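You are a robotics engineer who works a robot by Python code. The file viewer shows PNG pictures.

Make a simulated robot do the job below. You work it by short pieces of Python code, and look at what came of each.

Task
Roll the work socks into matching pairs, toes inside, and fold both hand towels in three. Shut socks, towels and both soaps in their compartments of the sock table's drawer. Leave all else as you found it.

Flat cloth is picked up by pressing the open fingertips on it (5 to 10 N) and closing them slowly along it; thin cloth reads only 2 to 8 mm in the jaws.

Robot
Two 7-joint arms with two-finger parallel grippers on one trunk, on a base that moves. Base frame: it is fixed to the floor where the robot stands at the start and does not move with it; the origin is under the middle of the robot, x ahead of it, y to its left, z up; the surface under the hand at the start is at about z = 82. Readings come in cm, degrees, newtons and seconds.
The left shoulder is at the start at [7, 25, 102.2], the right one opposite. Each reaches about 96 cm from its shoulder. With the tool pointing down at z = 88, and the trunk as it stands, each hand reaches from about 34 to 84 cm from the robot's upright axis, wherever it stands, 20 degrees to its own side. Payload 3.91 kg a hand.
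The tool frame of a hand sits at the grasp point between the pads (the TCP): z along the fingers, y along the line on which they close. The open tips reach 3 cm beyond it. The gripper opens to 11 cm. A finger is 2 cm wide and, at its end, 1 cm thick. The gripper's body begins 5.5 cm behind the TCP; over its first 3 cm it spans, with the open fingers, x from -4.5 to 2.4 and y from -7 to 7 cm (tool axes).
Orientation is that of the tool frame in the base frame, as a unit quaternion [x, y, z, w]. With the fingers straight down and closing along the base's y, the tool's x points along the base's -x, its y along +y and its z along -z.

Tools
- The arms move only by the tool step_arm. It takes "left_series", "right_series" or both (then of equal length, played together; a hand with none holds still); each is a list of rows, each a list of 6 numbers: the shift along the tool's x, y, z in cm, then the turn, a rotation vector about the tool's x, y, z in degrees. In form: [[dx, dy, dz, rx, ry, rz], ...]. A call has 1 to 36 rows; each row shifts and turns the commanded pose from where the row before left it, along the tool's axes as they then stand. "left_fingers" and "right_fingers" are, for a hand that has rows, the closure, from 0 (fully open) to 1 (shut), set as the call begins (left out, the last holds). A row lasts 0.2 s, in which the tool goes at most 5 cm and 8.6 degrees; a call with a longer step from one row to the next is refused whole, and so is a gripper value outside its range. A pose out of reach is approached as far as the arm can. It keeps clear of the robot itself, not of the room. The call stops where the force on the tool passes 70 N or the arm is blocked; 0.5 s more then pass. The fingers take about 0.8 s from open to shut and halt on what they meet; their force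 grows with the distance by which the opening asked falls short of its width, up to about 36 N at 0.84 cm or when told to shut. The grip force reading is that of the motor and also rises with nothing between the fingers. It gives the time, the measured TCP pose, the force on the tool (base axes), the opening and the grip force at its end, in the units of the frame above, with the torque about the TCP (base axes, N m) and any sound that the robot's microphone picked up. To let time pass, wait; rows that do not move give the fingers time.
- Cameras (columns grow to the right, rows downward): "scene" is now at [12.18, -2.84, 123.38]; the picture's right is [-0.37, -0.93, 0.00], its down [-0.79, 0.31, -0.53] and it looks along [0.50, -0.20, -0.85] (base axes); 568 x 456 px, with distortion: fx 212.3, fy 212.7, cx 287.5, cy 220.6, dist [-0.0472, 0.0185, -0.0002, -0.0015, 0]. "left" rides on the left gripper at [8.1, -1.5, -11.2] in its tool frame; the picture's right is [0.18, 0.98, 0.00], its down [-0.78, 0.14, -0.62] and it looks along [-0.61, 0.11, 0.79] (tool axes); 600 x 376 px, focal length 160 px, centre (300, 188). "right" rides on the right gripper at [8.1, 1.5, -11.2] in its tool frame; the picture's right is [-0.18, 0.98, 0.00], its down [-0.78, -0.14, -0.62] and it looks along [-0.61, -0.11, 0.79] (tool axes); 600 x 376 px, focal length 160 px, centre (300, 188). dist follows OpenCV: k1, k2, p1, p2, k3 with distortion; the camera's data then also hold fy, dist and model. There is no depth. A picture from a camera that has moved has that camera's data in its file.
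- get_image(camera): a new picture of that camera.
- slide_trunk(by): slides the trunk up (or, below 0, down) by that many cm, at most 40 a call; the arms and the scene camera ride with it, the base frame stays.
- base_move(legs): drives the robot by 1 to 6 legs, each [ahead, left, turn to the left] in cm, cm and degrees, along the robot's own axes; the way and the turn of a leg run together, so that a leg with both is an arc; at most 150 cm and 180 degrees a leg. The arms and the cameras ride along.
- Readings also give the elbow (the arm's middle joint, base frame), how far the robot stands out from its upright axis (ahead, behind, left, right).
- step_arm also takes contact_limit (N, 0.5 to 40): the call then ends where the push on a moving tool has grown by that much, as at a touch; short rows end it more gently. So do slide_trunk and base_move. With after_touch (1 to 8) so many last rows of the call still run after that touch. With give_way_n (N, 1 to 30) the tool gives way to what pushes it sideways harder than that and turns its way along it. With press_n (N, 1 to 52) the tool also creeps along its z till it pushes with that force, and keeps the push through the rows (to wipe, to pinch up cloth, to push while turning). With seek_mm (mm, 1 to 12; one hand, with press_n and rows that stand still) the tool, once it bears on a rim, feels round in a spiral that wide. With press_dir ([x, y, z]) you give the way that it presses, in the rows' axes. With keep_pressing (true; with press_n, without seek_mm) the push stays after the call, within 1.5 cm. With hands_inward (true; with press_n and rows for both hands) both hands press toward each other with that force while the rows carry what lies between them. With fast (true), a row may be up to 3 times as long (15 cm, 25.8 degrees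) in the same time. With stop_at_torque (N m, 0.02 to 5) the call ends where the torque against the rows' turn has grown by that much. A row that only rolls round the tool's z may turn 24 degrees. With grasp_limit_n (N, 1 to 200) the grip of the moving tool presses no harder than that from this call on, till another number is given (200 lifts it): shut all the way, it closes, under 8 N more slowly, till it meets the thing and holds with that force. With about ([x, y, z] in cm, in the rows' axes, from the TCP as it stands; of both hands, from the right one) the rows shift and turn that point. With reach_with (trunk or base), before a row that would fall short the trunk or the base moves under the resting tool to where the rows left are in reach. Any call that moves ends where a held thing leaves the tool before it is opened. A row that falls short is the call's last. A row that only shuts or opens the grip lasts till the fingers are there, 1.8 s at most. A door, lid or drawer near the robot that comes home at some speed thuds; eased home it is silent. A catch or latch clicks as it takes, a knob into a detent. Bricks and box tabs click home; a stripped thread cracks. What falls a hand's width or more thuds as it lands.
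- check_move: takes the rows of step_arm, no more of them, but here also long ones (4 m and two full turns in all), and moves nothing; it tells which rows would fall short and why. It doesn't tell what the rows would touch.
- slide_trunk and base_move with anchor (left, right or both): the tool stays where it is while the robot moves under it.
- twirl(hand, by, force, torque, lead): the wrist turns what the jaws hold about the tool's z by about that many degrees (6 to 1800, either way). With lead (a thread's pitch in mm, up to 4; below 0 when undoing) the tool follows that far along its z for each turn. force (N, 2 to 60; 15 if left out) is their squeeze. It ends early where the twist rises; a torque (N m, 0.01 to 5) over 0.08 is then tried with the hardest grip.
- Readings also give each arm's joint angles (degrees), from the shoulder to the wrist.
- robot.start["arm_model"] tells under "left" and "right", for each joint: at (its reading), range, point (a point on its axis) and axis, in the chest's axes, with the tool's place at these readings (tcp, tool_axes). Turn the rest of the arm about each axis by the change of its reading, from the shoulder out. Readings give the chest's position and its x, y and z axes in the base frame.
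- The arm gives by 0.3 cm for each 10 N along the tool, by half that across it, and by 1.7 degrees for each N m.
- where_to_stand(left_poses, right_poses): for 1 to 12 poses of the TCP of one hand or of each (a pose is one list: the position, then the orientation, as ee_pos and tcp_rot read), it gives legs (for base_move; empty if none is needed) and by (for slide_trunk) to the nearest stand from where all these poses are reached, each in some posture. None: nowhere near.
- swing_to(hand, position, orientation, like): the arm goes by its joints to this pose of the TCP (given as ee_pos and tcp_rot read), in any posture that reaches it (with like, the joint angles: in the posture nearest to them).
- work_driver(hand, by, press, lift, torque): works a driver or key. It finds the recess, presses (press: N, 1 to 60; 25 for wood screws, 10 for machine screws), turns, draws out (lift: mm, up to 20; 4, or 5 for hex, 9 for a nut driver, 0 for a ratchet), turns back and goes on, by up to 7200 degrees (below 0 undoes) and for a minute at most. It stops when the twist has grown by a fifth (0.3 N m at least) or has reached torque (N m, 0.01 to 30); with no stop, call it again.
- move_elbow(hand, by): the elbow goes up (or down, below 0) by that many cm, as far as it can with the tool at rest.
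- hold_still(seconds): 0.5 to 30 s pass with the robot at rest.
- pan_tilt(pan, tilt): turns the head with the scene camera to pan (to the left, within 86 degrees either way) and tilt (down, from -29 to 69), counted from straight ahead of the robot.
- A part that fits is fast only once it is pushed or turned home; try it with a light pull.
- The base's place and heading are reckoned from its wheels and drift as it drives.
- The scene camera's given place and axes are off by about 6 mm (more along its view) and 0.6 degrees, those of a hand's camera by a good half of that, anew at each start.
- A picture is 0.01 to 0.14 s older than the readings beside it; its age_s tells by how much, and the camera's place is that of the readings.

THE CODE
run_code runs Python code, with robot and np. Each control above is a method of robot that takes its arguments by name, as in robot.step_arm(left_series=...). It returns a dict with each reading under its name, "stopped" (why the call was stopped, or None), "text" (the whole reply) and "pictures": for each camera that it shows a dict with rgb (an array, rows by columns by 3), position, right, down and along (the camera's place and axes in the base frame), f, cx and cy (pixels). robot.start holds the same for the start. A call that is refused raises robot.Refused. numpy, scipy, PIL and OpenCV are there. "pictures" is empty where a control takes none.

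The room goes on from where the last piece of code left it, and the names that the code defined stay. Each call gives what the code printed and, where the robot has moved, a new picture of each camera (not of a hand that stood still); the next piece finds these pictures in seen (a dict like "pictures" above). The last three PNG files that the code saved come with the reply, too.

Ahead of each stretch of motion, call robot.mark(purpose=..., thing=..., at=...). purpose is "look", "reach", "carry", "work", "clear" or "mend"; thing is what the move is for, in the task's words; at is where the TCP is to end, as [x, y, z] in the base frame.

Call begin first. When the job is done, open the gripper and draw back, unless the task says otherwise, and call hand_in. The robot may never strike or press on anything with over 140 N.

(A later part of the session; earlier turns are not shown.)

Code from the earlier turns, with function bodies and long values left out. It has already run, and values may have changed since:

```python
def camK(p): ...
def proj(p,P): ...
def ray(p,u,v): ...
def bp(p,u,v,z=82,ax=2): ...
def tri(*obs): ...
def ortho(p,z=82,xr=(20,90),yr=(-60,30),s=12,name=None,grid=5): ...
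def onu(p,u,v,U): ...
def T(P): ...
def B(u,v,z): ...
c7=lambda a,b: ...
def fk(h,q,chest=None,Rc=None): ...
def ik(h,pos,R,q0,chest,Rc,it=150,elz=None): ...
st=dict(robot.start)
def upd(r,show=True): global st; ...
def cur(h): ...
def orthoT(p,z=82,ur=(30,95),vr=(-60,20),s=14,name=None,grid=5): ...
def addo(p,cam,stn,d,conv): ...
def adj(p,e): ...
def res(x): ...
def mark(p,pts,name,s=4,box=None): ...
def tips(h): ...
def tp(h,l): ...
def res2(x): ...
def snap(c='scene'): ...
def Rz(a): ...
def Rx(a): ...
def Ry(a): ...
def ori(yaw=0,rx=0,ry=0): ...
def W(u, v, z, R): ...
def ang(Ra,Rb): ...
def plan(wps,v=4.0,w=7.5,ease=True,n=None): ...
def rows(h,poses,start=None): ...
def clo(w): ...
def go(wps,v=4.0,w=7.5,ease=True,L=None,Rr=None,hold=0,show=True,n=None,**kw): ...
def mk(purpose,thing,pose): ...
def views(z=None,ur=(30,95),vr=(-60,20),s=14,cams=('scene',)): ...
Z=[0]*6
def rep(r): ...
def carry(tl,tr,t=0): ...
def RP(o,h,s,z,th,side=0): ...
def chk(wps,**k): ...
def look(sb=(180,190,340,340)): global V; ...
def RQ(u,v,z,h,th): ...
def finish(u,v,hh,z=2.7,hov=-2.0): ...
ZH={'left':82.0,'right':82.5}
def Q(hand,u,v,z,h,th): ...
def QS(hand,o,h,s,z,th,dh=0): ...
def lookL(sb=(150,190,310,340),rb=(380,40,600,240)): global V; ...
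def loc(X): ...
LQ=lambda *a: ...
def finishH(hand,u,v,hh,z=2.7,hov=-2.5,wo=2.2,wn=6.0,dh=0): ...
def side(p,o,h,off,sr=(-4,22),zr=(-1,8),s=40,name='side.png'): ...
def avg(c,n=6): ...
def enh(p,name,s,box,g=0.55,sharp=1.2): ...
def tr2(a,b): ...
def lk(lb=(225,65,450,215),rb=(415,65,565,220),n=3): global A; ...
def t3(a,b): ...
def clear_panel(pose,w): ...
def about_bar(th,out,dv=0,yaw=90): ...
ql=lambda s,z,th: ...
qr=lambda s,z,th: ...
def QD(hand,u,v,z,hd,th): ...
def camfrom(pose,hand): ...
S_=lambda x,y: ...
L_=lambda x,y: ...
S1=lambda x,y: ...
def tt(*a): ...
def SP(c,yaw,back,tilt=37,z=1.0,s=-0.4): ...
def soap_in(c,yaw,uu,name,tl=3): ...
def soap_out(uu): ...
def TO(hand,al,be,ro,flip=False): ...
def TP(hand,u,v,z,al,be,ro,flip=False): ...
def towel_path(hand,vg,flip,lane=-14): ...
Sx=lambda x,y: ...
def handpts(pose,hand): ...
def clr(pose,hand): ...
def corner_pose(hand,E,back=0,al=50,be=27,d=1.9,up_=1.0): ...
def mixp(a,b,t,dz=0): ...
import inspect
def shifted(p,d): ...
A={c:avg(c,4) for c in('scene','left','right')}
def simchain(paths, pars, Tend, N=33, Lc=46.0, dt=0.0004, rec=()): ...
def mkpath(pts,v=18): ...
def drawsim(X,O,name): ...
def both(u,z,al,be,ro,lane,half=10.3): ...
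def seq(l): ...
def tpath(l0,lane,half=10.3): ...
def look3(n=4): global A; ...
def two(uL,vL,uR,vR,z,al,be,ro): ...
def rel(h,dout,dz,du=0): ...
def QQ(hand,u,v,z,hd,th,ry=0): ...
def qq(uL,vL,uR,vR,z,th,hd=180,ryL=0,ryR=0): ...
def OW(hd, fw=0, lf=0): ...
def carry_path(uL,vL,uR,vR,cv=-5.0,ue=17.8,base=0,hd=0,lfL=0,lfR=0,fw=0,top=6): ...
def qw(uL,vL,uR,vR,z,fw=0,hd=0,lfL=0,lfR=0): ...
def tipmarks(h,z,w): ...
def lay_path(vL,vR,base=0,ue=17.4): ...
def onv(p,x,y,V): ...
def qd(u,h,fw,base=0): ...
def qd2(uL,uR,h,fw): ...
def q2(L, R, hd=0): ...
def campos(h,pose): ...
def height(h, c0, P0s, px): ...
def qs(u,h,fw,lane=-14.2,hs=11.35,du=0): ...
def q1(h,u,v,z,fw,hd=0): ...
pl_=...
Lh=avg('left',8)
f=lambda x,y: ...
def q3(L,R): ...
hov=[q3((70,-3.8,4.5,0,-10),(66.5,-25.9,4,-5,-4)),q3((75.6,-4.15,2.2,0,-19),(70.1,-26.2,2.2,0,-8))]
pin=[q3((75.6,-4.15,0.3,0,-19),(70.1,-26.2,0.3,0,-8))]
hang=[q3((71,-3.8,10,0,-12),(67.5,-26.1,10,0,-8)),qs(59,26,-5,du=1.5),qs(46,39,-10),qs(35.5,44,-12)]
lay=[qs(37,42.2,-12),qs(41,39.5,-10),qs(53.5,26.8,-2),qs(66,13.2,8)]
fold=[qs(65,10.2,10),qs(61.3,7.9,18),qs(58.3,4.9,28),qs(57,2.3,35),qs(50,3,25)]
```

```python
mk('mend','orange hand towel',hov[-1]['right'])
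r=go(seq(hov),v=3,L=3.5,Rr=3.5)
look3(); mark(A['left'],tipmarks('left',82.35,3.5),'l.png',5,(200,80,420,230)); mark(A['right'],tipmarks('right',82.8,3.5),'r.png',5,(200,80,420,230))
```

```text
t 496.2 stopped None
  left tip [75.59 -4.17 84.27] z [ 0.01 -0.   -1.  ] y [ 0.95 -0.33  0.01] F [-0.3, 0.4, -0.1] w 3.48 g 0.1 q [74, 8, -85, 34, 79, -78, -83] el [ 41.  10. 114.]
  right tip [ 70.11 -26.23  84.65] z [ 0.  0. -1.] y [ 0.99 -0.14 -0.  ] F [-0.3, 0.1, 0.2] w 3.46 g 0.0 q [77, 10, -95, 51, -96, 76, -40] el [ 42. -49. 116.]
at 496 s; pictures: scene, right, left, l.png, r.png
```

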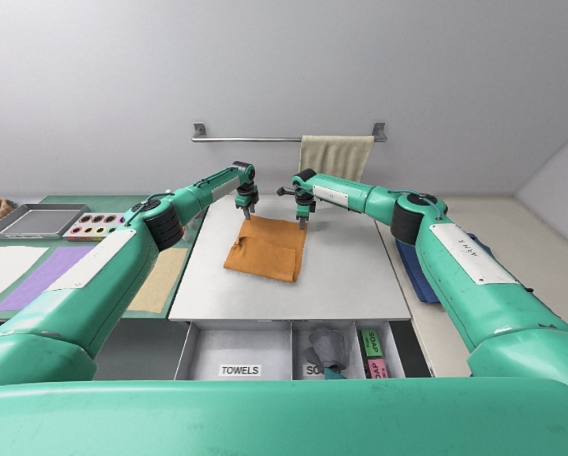

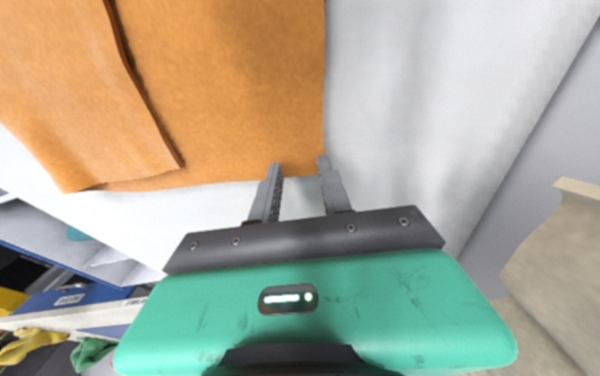

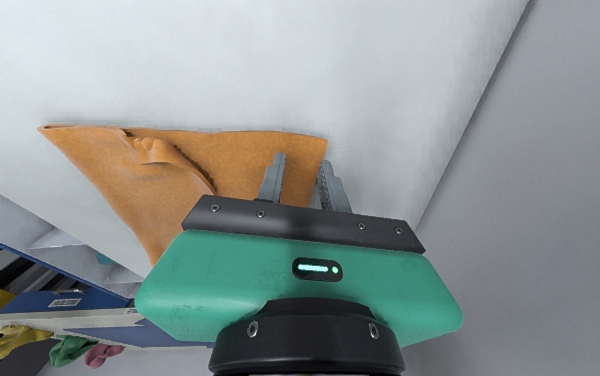

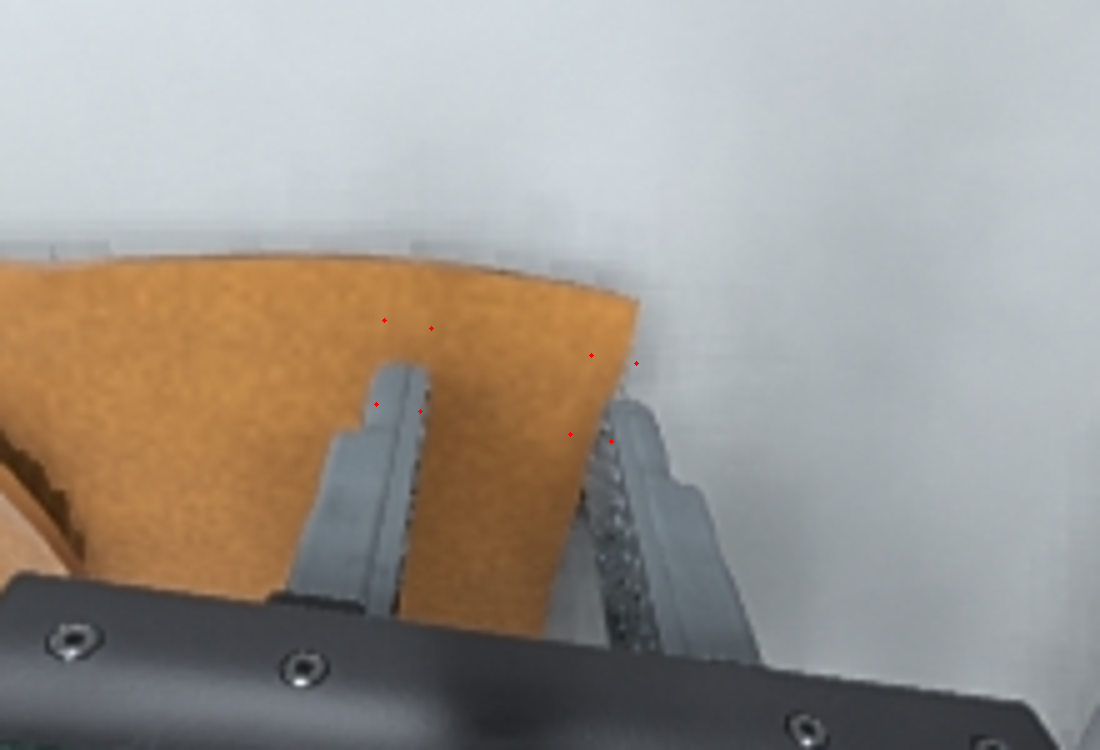

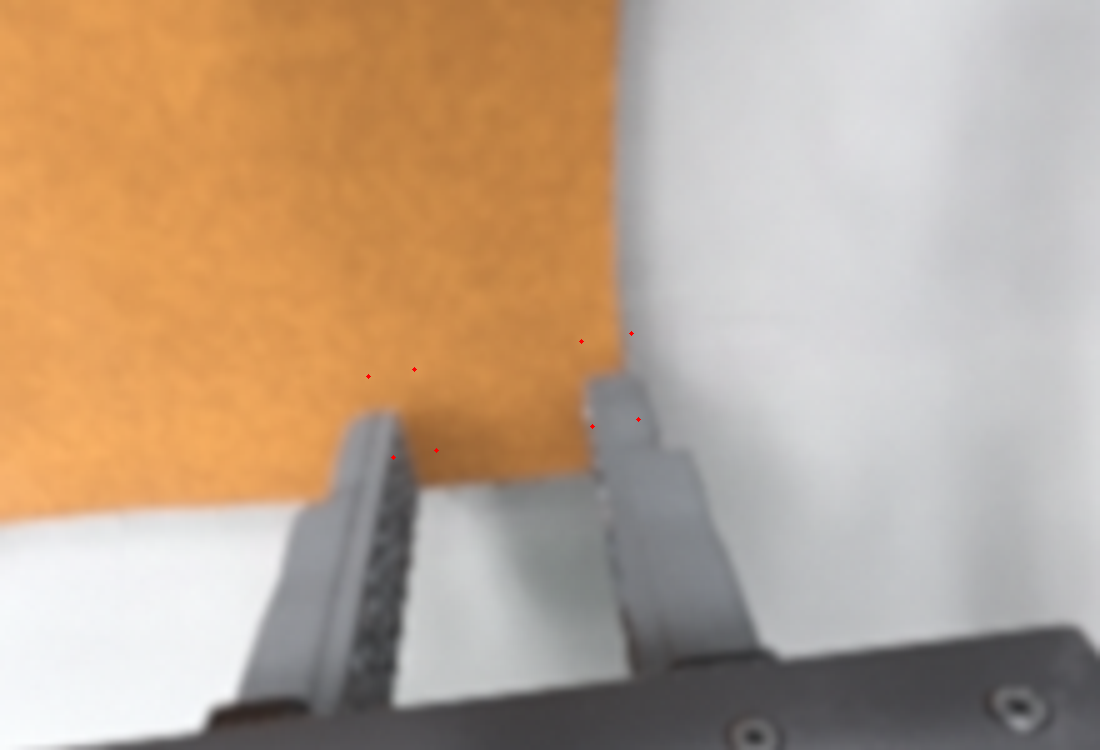

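```python
p=[q3((75.5,-4.1,0.55,0,-19),(70.1,-26.2,0.55,0,-8))]
r=go(seq(p),n=2,show=False)
r=upd(robot.step_arm(left_series=[Z]*3,right_series=[Z]*3,press_n=7),False)
r=upd(robot.step_arm(left_series=[Z]*4,right_series=[Z]*4,left_fingers=1,right_fingers=1,grasp_limit_n=12,press_n=7))
hang=[q3((71.5,-3.8,10,0,-12),(67.8,-26.1,10,0,-8)),qs(59,26,-5,du=1.5),qs(45,39,-10),qs(33,43.5,-14)]
lay=[qs(29.5,40,-14),qs(31,38.6,-14),qs(36,39,-12),qs(41.5,36.8,-10),qs(54,25.3,-2),qs(67,12.8,8)]
c=chk(seq(hang+lay),v=4.8,w=8.4)
if 'every row' in c['text'] and min(st['left_opening'],st['right_opening'])>0.3:
    mk('mend','orange hand towel',hang[-1]['right'])
    r=go(seq(hang),v=3.0)
    look3(); enh(A['scene'],'s.png',3,(130,60,400,380),0.7,0.8)
```

```text
t 500.7 stopped None
  left tip [75.47 -4.11 82.37] z [-0.01  0.   -1.  ] y [ 0.95 -0.33 -0.01] F [-1.4, -0.3, 6.6] w 0.47 g 13.3 q [73, 6, -84, 28, 78, -77, -86] el [ 41.   8. 114.]
  right tip [ 70.11 -26.16  82.88] z [ 0. -0. -1.] y [ 0.99 -0.14  0.  ] F [1.2, 0.9, 6.5] w 0.46 g 12.6 q [76, 9, -96, 48, -96, 74, -41] el [ 41. -48. 115.]
30 rows: every row is in reach
Traceback (most recent call last):
  File "code204", line 8, in <module>
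    if 'every row' in c['text'] and min(st['left_opening'],st['right_opening'])>0.3:
                                        ~~^^^^^^^^^^^^^^^^
KeyError: 'left_opening'
at 501 s; pictures: scene, right, left
```

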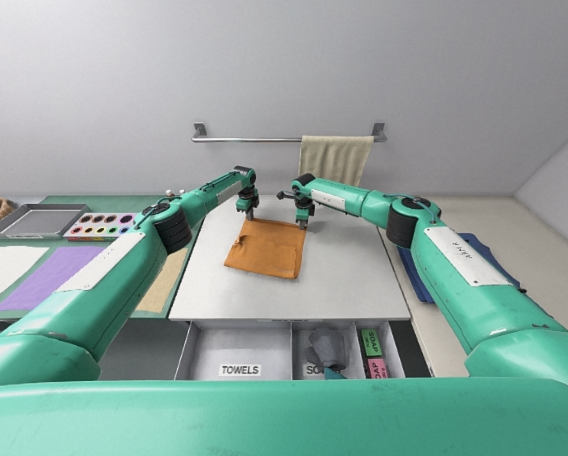

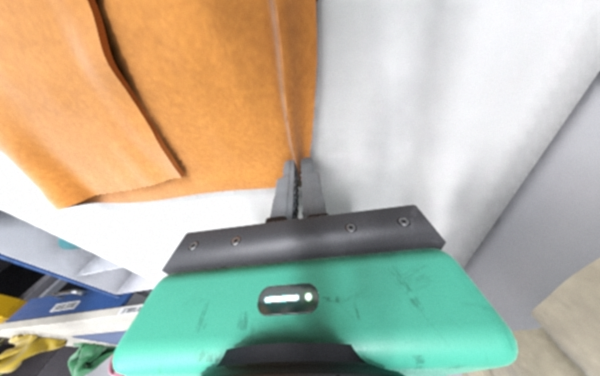

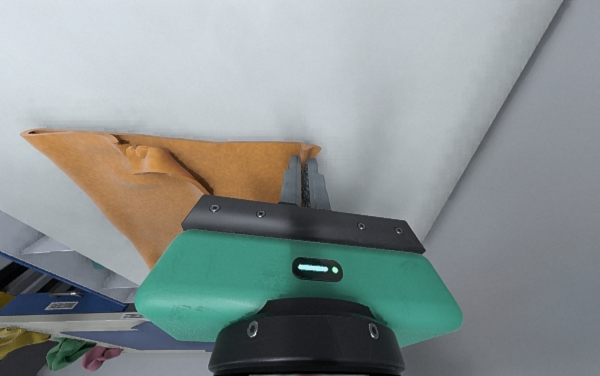

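```python
hang=[q3((71.5,-3.8,10,0,-12),(67.8,-26.1,10,0,-8)),qs(59,26,-5,du=1.5),qs(46,39,-10),qs(35,43.5,-14),qs(29,40.5,-14)]
mk('mend','orange hand towel',hang[-1]['right'])
r=go(seq(hang),v=3.0)
look3(); enh(A['scene'],'s.png',3,(130,60,400,380),0.7,0.8)
```

```text
t 507.1 stopped None
  left tip [ 28.92  -2.84 121.95] z [-0.24  0.   -0.97] y [ 0.97 -0.   -0.24] F [-0.1, -0.3, 0.3] w 0.44 g 12.1 q [115, 46, -84, 129, 133, -98, -2] el [ 29.  33. 138.]
  right tip [ 29.01 -25.53 122.66] z [-0.24 -0.   -0.97] y [ 0.97 -0.   -0.24] F [0.1, 1.1, -0.1] w 0.44 g 12.2 q [114, 30, -82, 122, -48, 94, 7] el [ 35. -62. 140.]
at 508 s; pictures: scene, right, left, s.png
```

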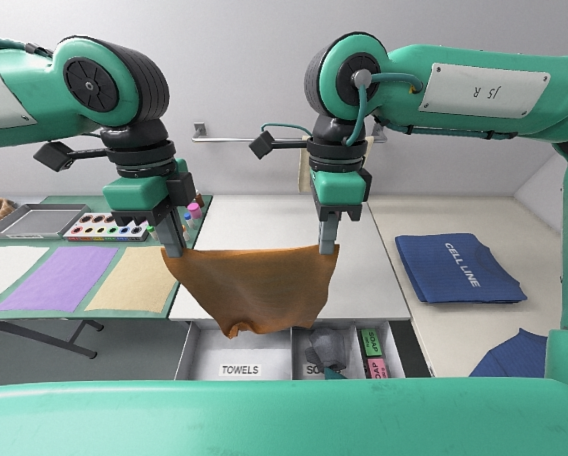

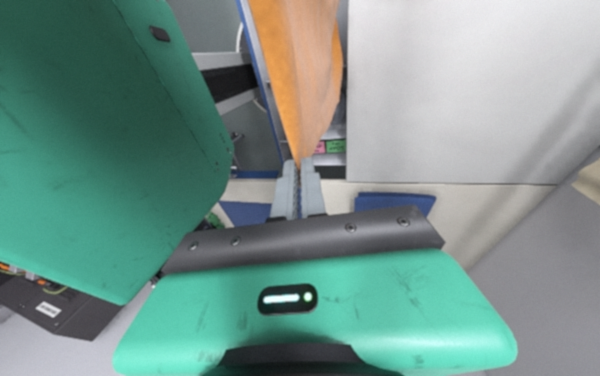

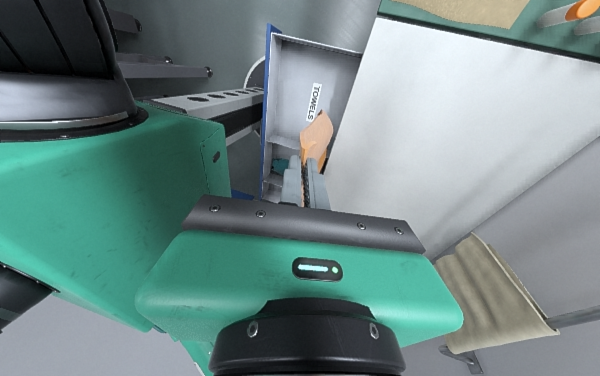

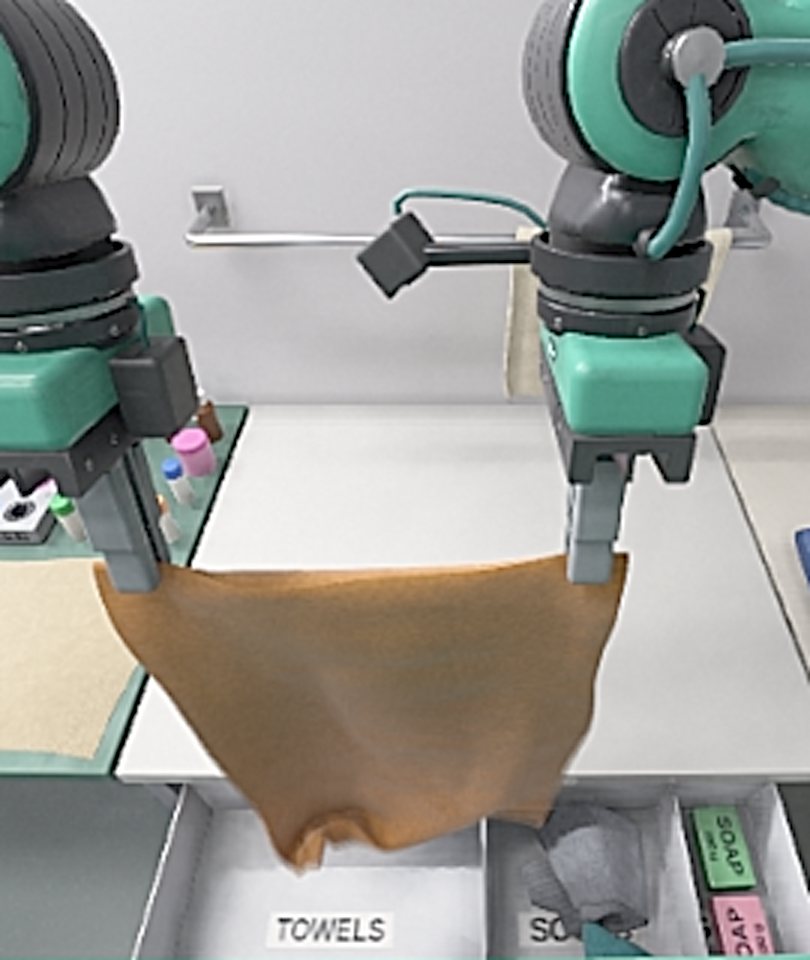

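```python
lay=[qs(31,38.6,-14),qs(36.5,38.8,-12),qs(42,36.6,-10),qs(54.5,25.2,-2),qs(67.5,12.8,8)]
mk('mend','orange hand towel',lay[-1]['right'])
r=go(seq(lay),v=2.6)
look3(); enh(A['scene'],'s.png',6,(190,215,350,335),0.7,0.8); enh(A['left'],'l.png',3,(60,20,380,240),0.7,0.8); enh(A['right'],'r.png',3,(40,0,360,220),0.9,0.8)
```

```text
t 512.6 stopped None
  left tip [67.48 -2.82 94.89] z [ 0.14  0.   -0.99] y [ 0.99 -0.    0.14] F [-0.2, 0.2, 0.1] w 0.44 g 11.8 q [89, 29, -101, 79, 85, -74, -39] el [ 39.  24. 124.]
  right tip [ 67.41 -25.44  95.26] z [ 0.14 -0.   -0.99] y [0.99 0.   0.14] F [-0.5, 0.5, 0.2] w 0.44 g 11.6 q [89, 18, -100, 74, -95, 75, -33] el [ 42. -54. 124.]
at 513 s; pictures: scene, right, left, s.png, l.png, r.png
```

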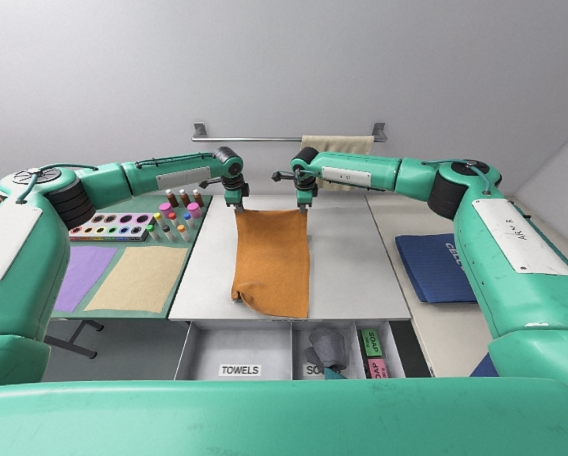

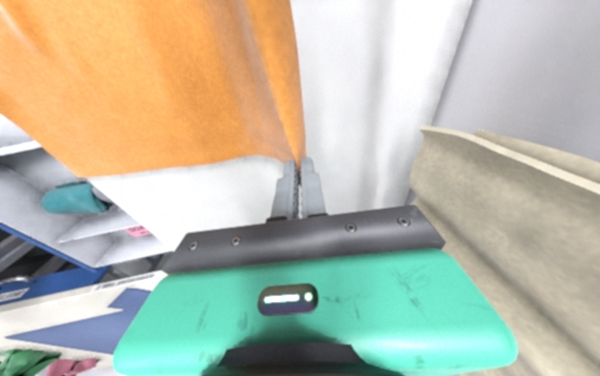

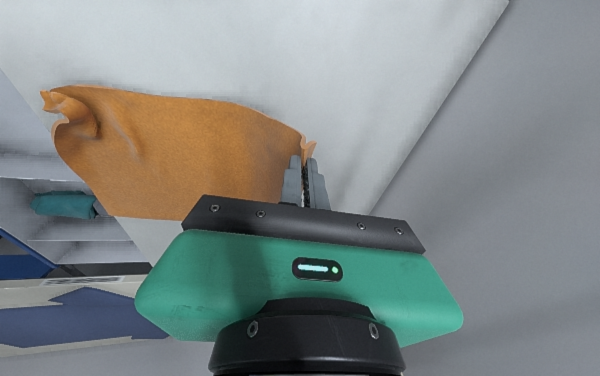

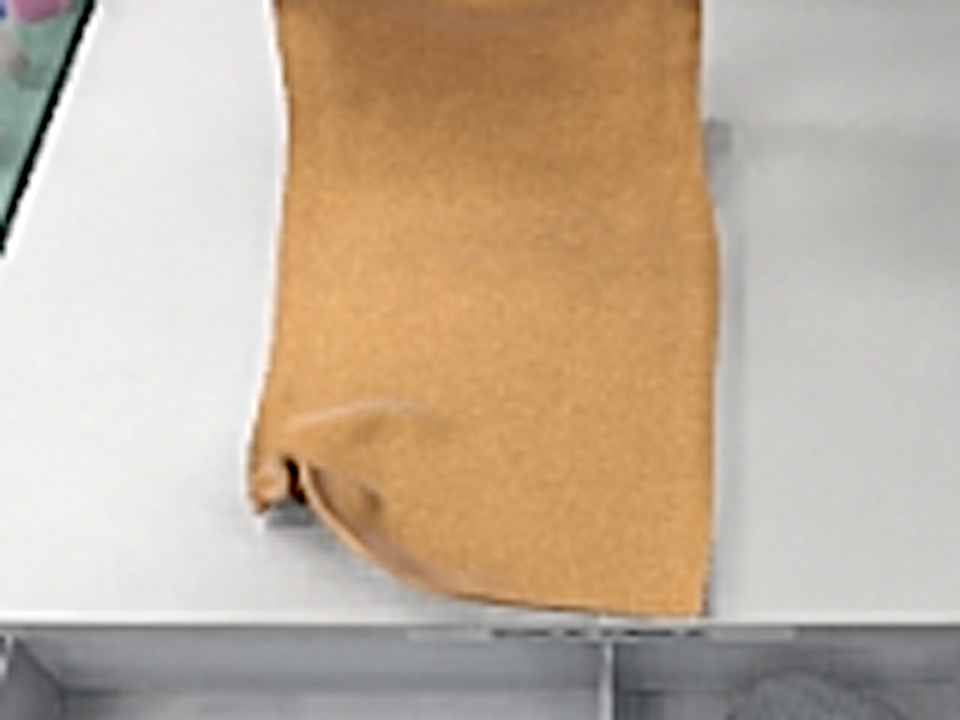

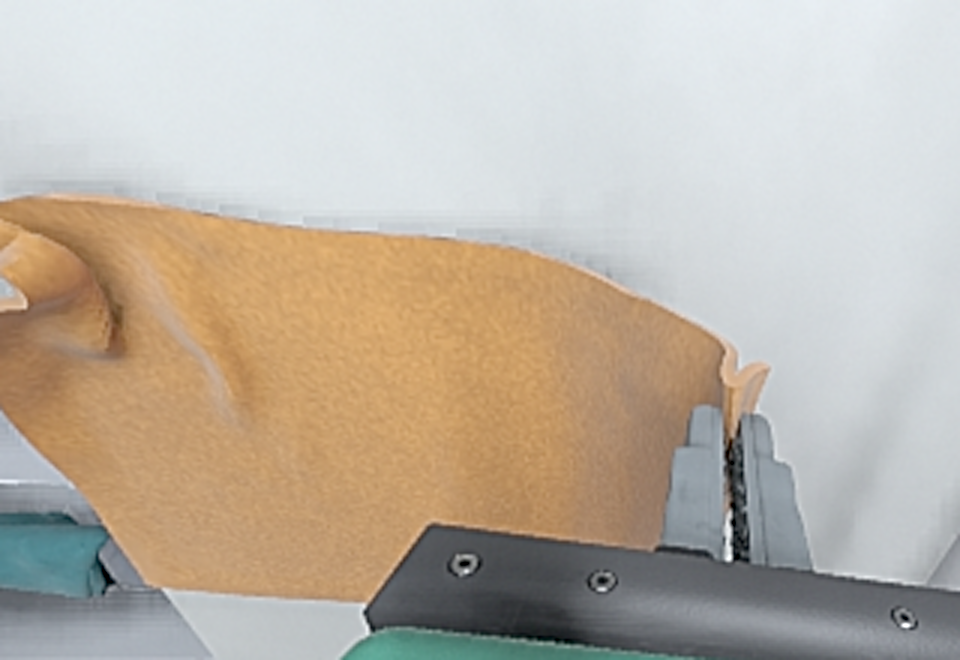

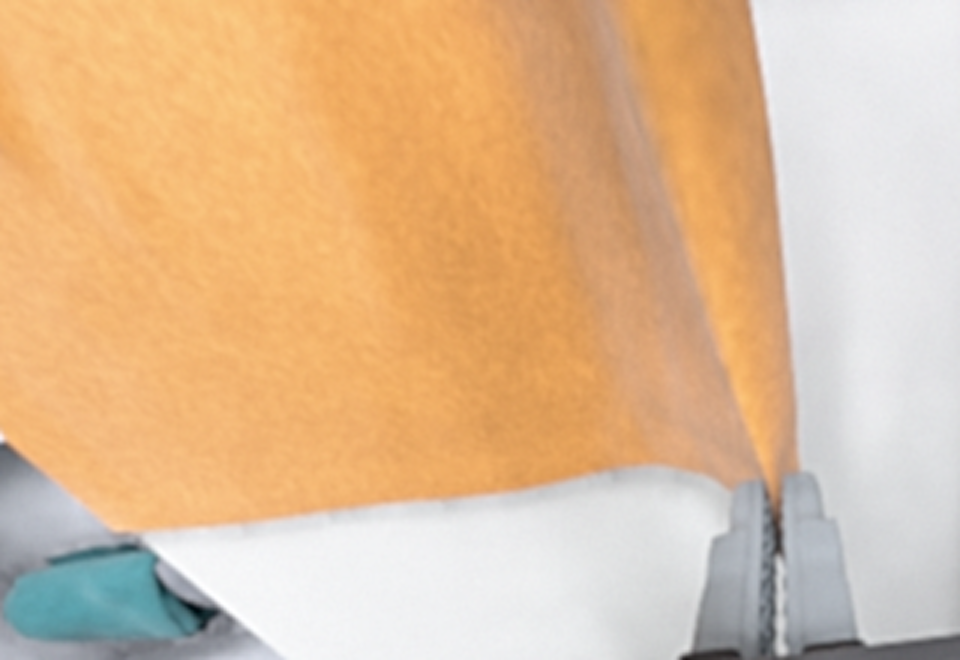

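```python
Lh=avg('left',10); enh(Lh,'l.png',10,(30,75,150,185),0.7,1.2)
Sh=avg('scene',10); enh(Sh,'s.png',16,(222,275,282,325),0.7,1.2)
f=lambda x,y:(190+x/6-.5,215+y/6-.5)
print('S',[T(bp(A['scene'],*f(*q),82.1)).round(1)[:2].tolist() for q in((700,614),(560,606),(440,594),(360,553),(258,513),(250,440),(275,340),(288,150),(718,280),(705,150))])
print(T(bp(A['right'],40+112/3,530/3,82.85)).round(1))
```

```text
S [[33.4, -25.8], [33.9, -18.6], [34.5, -12.4], [36.7, -8.1], [38.9, -2.4], [43.1, -1.2], [49.5, -1.6], [64.0, -0.2], [53.5, -28.3], [63.8, -28.3]]
[ 32.7 -25.2  82.8]
at 513 s; pictures: l.png, s.png
```

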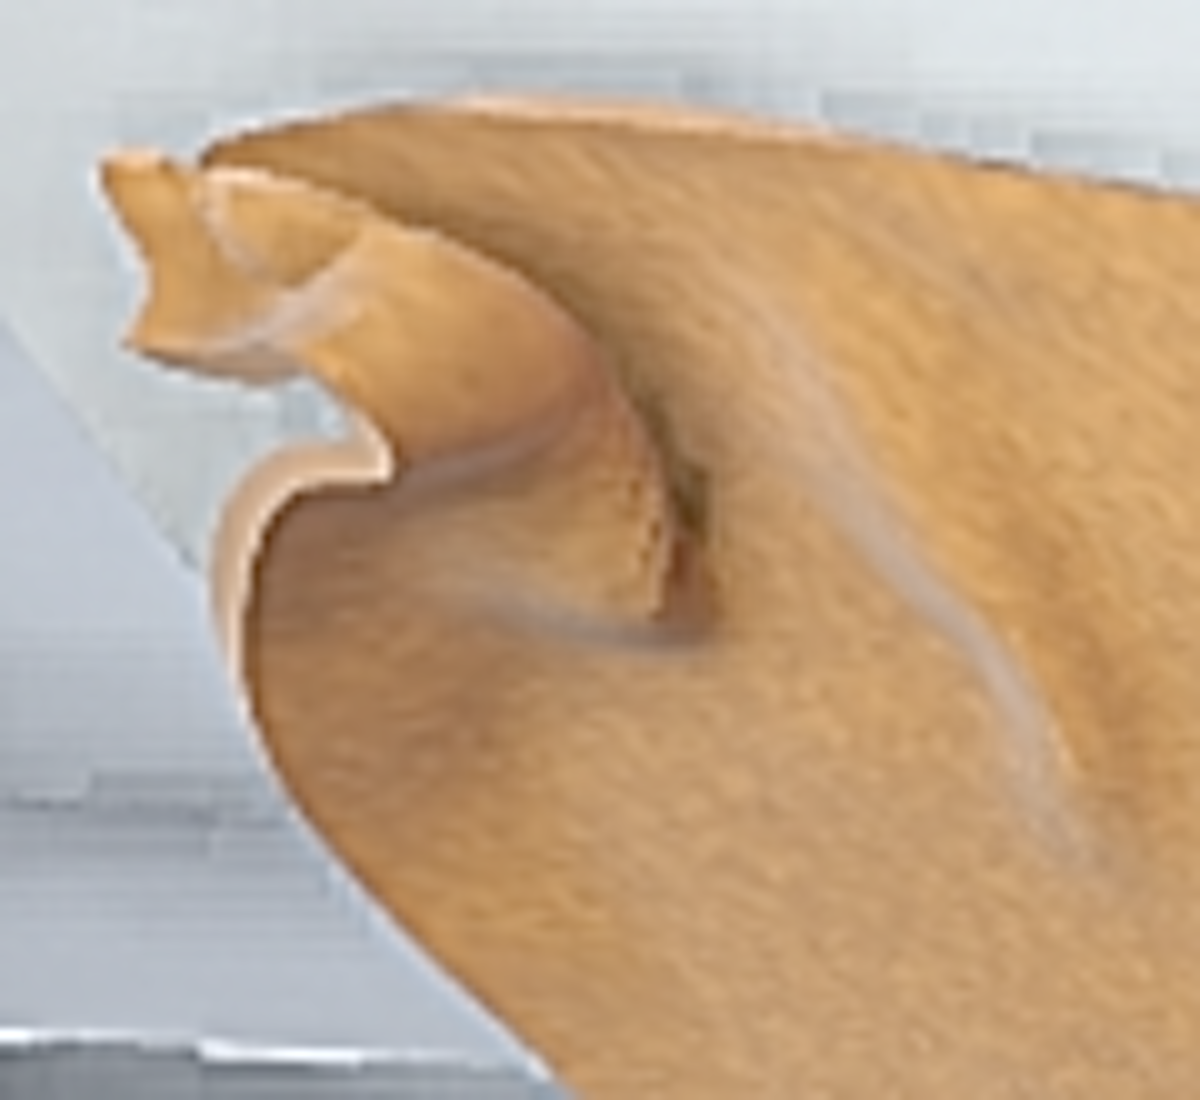

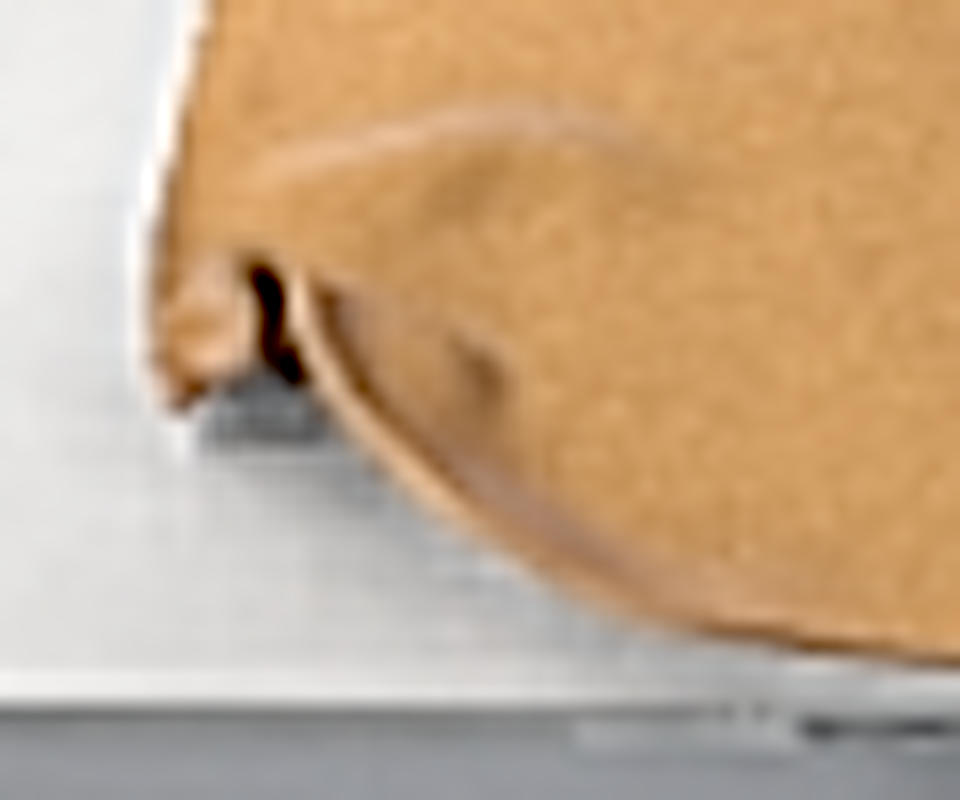

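```python
k=dict(lane=-14.1,hs=11.35)
fold=[qs(70.2,12.6,8,**k),qs(68,10.4,10,**k),qs(63,8.4,18,**k),qs(59.2,5.2,28,**k)]
mk('work','orange hand towel',qs(57,2.3,35)['right'])
r=go(seq(fold),v=1.9)
look3(); enh(A['scene'],'s.png',6,(190,215,350,335),0.7,0.8)
```

```text
t 515.9 stopped None
  left tip [59.19 -2.77 87.13] z [ 0.47  0.   -0.88] y [0.88 0.01 0.47] F [-0.2, -0.1, -0.7] w 0.44 g 12.4 q [83, 38, -109, 106, 47, -63, -6] el [ 35.  29. 120.]
  right tip [ 59.36 -25.45  87.73] z [ 0.47 -0.   -0.88] y [ 0.88 -0.    0.47] F [-0.4, 0.8, 0.1] w 0.44 g 12.4 q [85, 24, -111, 101, -130, 66, 2] el [ 40. -59. 121.]
at 516 s; pictures: scene, right, left, s.png
```

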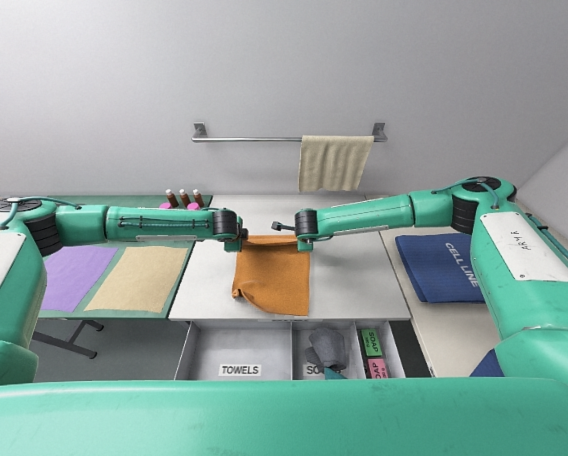

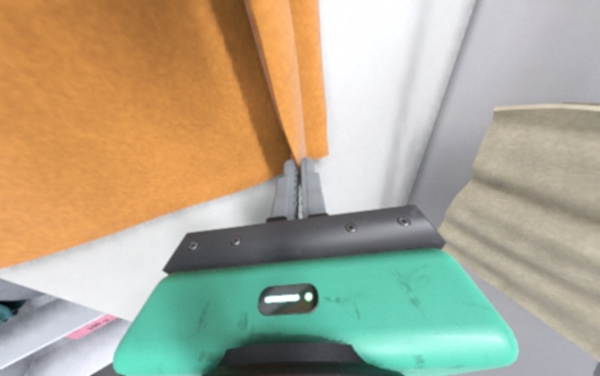

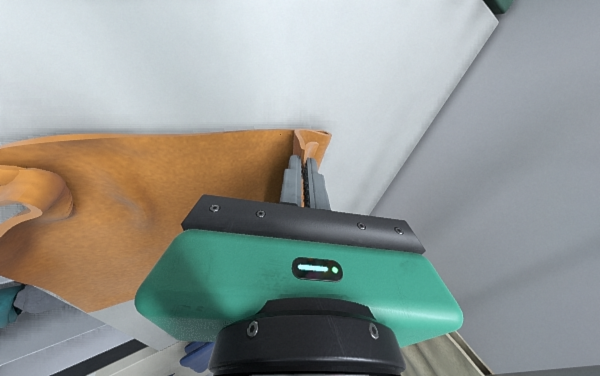

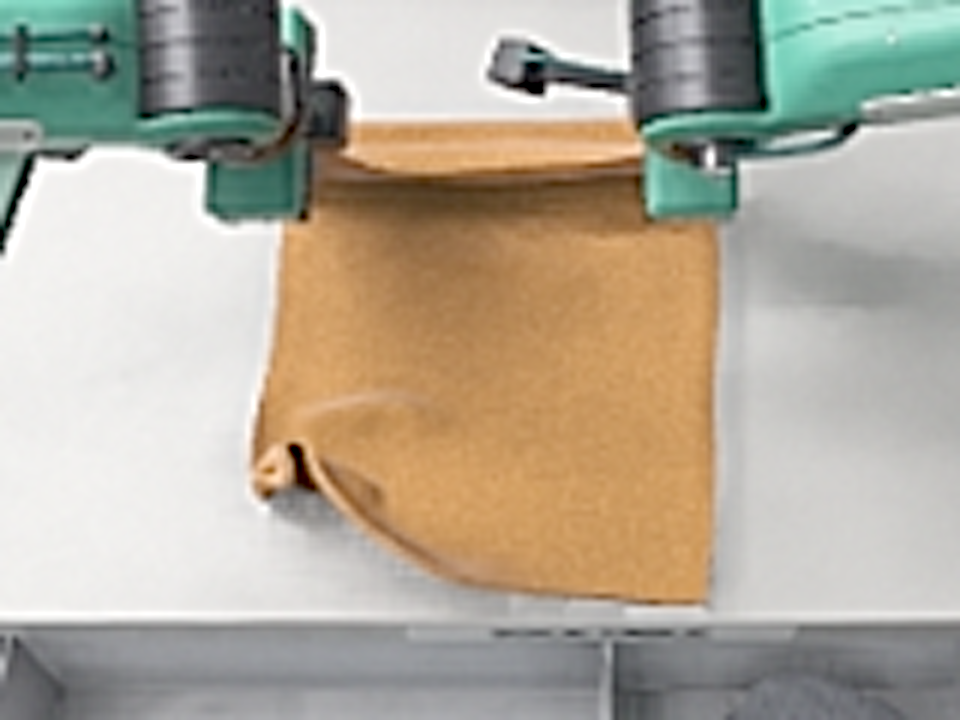

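```python
f=lambda x,y:(190+x/6-.5,215+y/6-.5)
print('S',[T(bp(A['scene'],*f(x,y),z)).round(1)[:2].tolist() for x,y,z in((708,604,82.1),(560,594,82.1),(460,581,82.1),(490,122,83),(272,360,82.1),(283,230,82.1),(720,240,82.1),(716,400,82.1))])
print('L',[T(bp(A['left'],x,y,z)).round(1)[:2].tolist() for x,y,z in((331,133,83.3),(270,130,82.35),(200,135,82.35),(90,312,82.35))],'R',[T(bp(A['right'],x,y,z)).round(1)[:2].tolist() for x,y,z in((327,155,83.8),(318,3,83.8),(260,193,82.85),(150,222,82.85),(3,268,82.85))])
```

```text
S [[33.8, -26.2], [34.4, -18.6], [35.1, -13.4], [65.5, -13.8], [48.1, -1.7], [57.4, -0.9], [56.4, -28.7], [45.3, -27.5]]
L [[65.3, -1.0], [57.5, -1.1], [50.8, -1.6], [34.2, -25.8]] R [[65.1, -27.7], [65.5, -13.9], [55.1, -29.5], [44.1, -27.2], [34.6, -26.0]]
at 516 s; pictures: none, as the robot has not moved
```

```python
k=dict(lane=-14.7,hs=11.3)
p=[qs(56.8,3.7,32,**k),qs(55.3,2.3,35,**k)]
c=chk(seq(p+[qs(51.5,2.3,33,**k),qs(48.5,3.2,25,**k)]),v=2)
r=go(seq(p),v=1.8,show=False)
mk('clear','orange hand towel',qs(47,5,15)['right'])
r=go(seq([qs(55.2,2.3,35,**k)]),n=1,hold=1,L=2.0,Rr=2.0,show=False)
r=go(seq([qs(51.5,2.3,33,**k),qs(48.7,3.3,25,**k),qs(47,6,12,**k)]),v=1.7)
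look3(); enh(A['scene'],'s.png',6,(190,215,350,335),0.7,0.8); enh(A['left'],'l.png',4,(160,40,460,230),0.7,0.8); enh(A['right'],'r.png',3,(140,0,460,220),0.9,0.8)
```

```text
7 rows: every row is in reach
t 519.7 stopped None
  left tip [47.06 -3.44 88.02] z [ 0.21  0.   -0.98] y [0.98 0.   0.21] F [-0.2, 0.5, -0.2] w 2.03 g 0.1 q [83, 41, -108, 118, 62, -72, -6] el [ 34.  31. 121.]
  right tip [ 46.94 -26.08  88.45] z [ 0.2  -0.   -0.98] y [0.98 0.01 0.2 ] F [-0.3, 0.3, 0.3] w 2.03 g 0.1 q [86, 28, -109, 114, -115, 72, 2] el [ 39. -61. 122.]
at 520 s; pictures: scene, right, left, s.png, l.png, r.png
```

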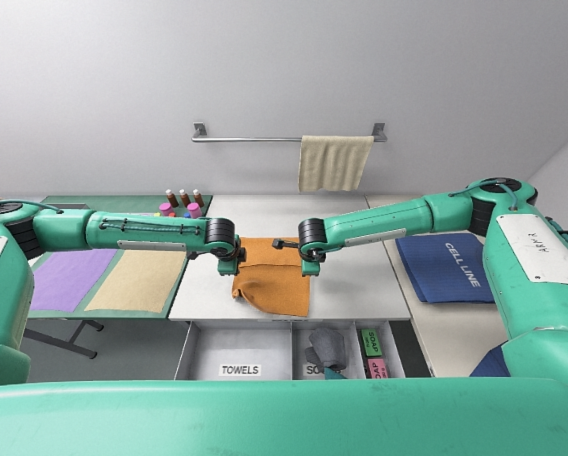

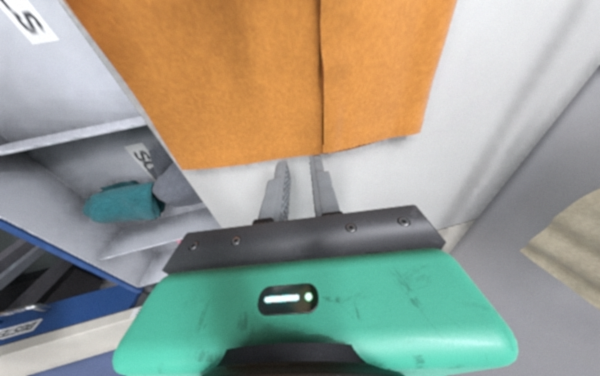

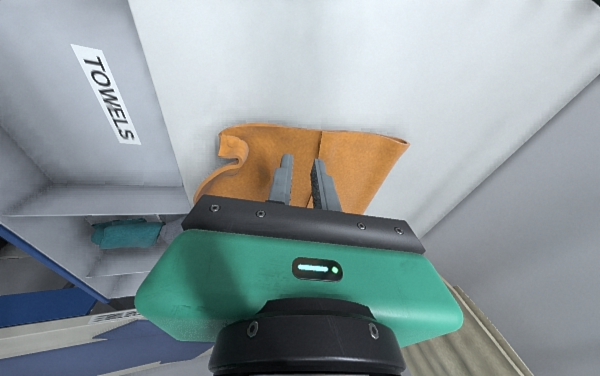

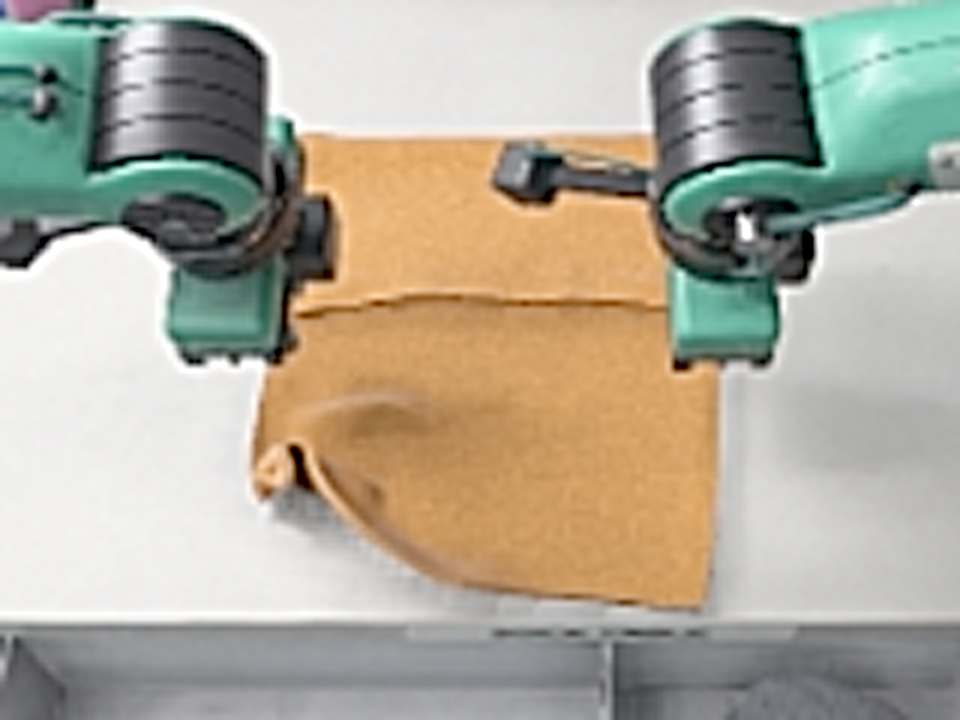

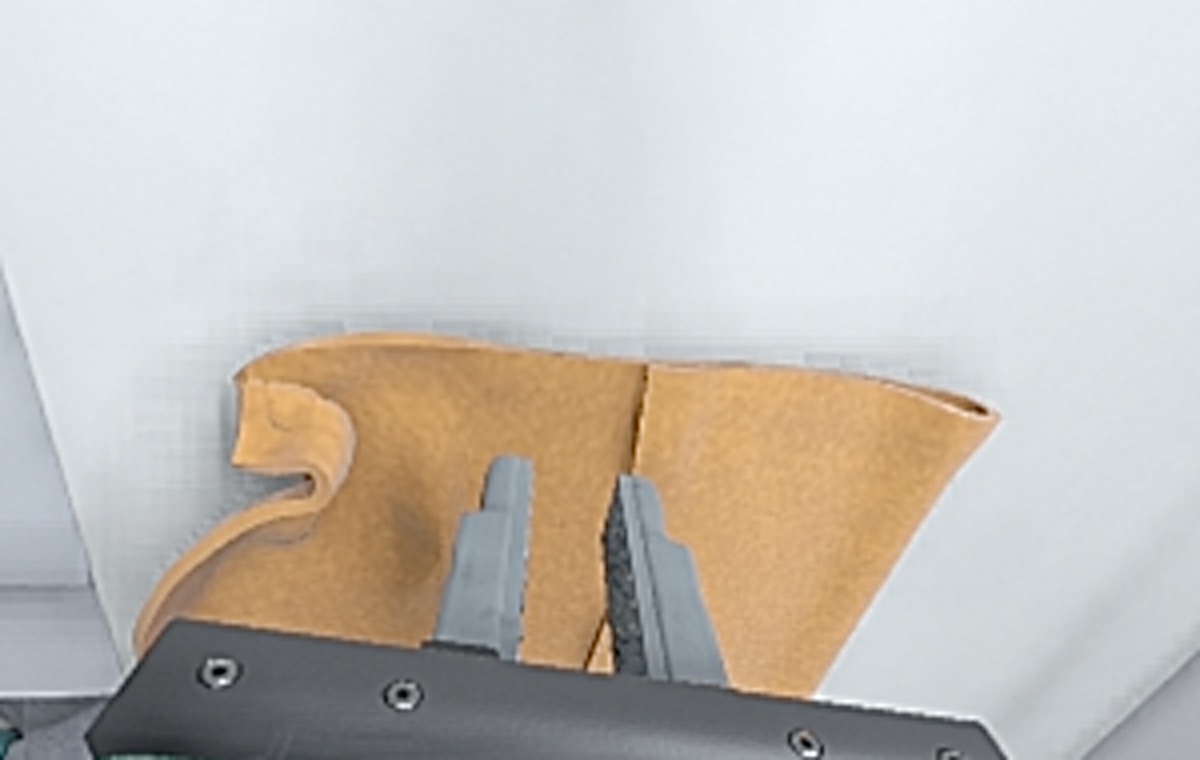

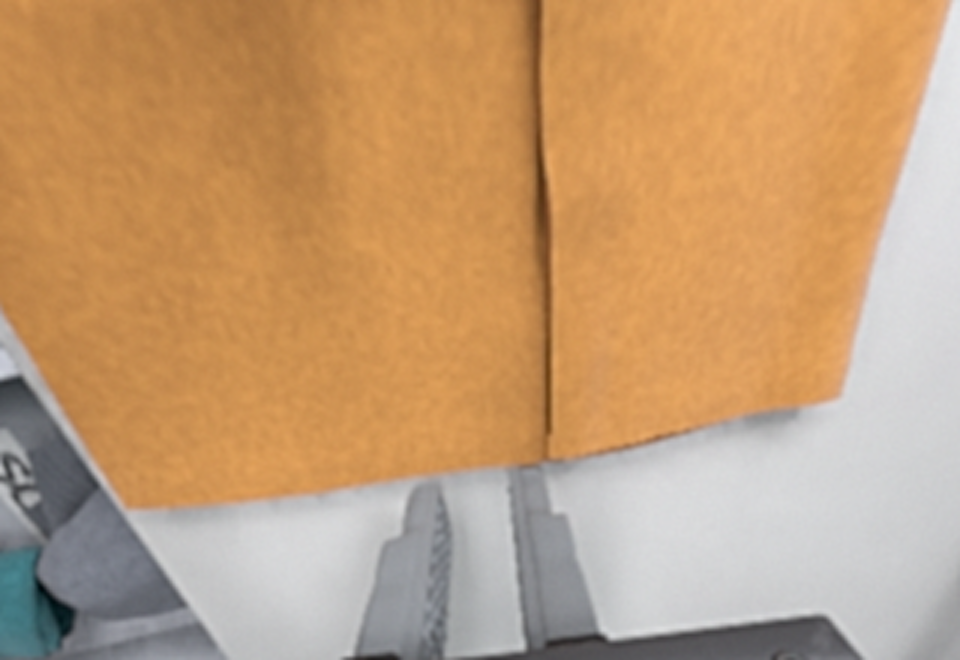

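```python
f=lambda x,y:(160+x/4-.5,40+y/4-.5)
print('L',[T(bp(A['left'],*f(x,y),z)).round(1)[:2].tolist() for x,y,z in((648,366,82.7),(590,665,82.7),(999,417,83),(820,692,83),(400,333,82.8),(235,378,82.4))])
f2=lambda x,y:(140+x/3-.5,y/3-.5)
print('R',[T(bp(A['right'],*f2(x,y),z)).round(1)[:2].tolist() for x,y,z in((549,460,83.2),(540,3,83.2),(842,398,83.5),(948,3,83.5),(127,508,82.85),(3,305,82.85))])
Lh=avg('left',10); enh(Lh,'l.png',14,(185,115,265,205),0.7,1.2)
Sh=avg('scene',10); enh(Sh,'s.png',24,(226,280,266,316),0.7,1.2)
for z in(83,84,85,86): print(z,[T(bp(A['left'],*f(x,y),z)).round(1)[:2].tolist() for x,y in((233,463),(245,381),(352,430),(315,490))])
```

```text
L [[50.6, -1.5], [51.5, -14.7], [64.7, -1.8], [64.3, -16.7], [43.0, -1.4], [38.6, -3.3]]
R [[50.7, -27.7], [51.6, -14.4], [64.5, -28.1], [64.2, -16.0], [33.7, -25.5], [34.2, -18.4]]
83 [[38.3, -5.7], [38.9, -3.2], [41.7, -4.4], [40.6, -6.5]]
84 [[38.6, -5.2], [39.1, -2.7], [41.8, -3.9], [40.7, -5.9]]
85 [[38.8, -4.6], [39.3, -2.3], [41.8, -3.4], [40.8, -5.3]]
86 [[39.0, -4.1], [39.5, -1.9], [41.9, -2.9], [40.9, -4.7]]
at 520 s; pictures: l.png, s.png
```

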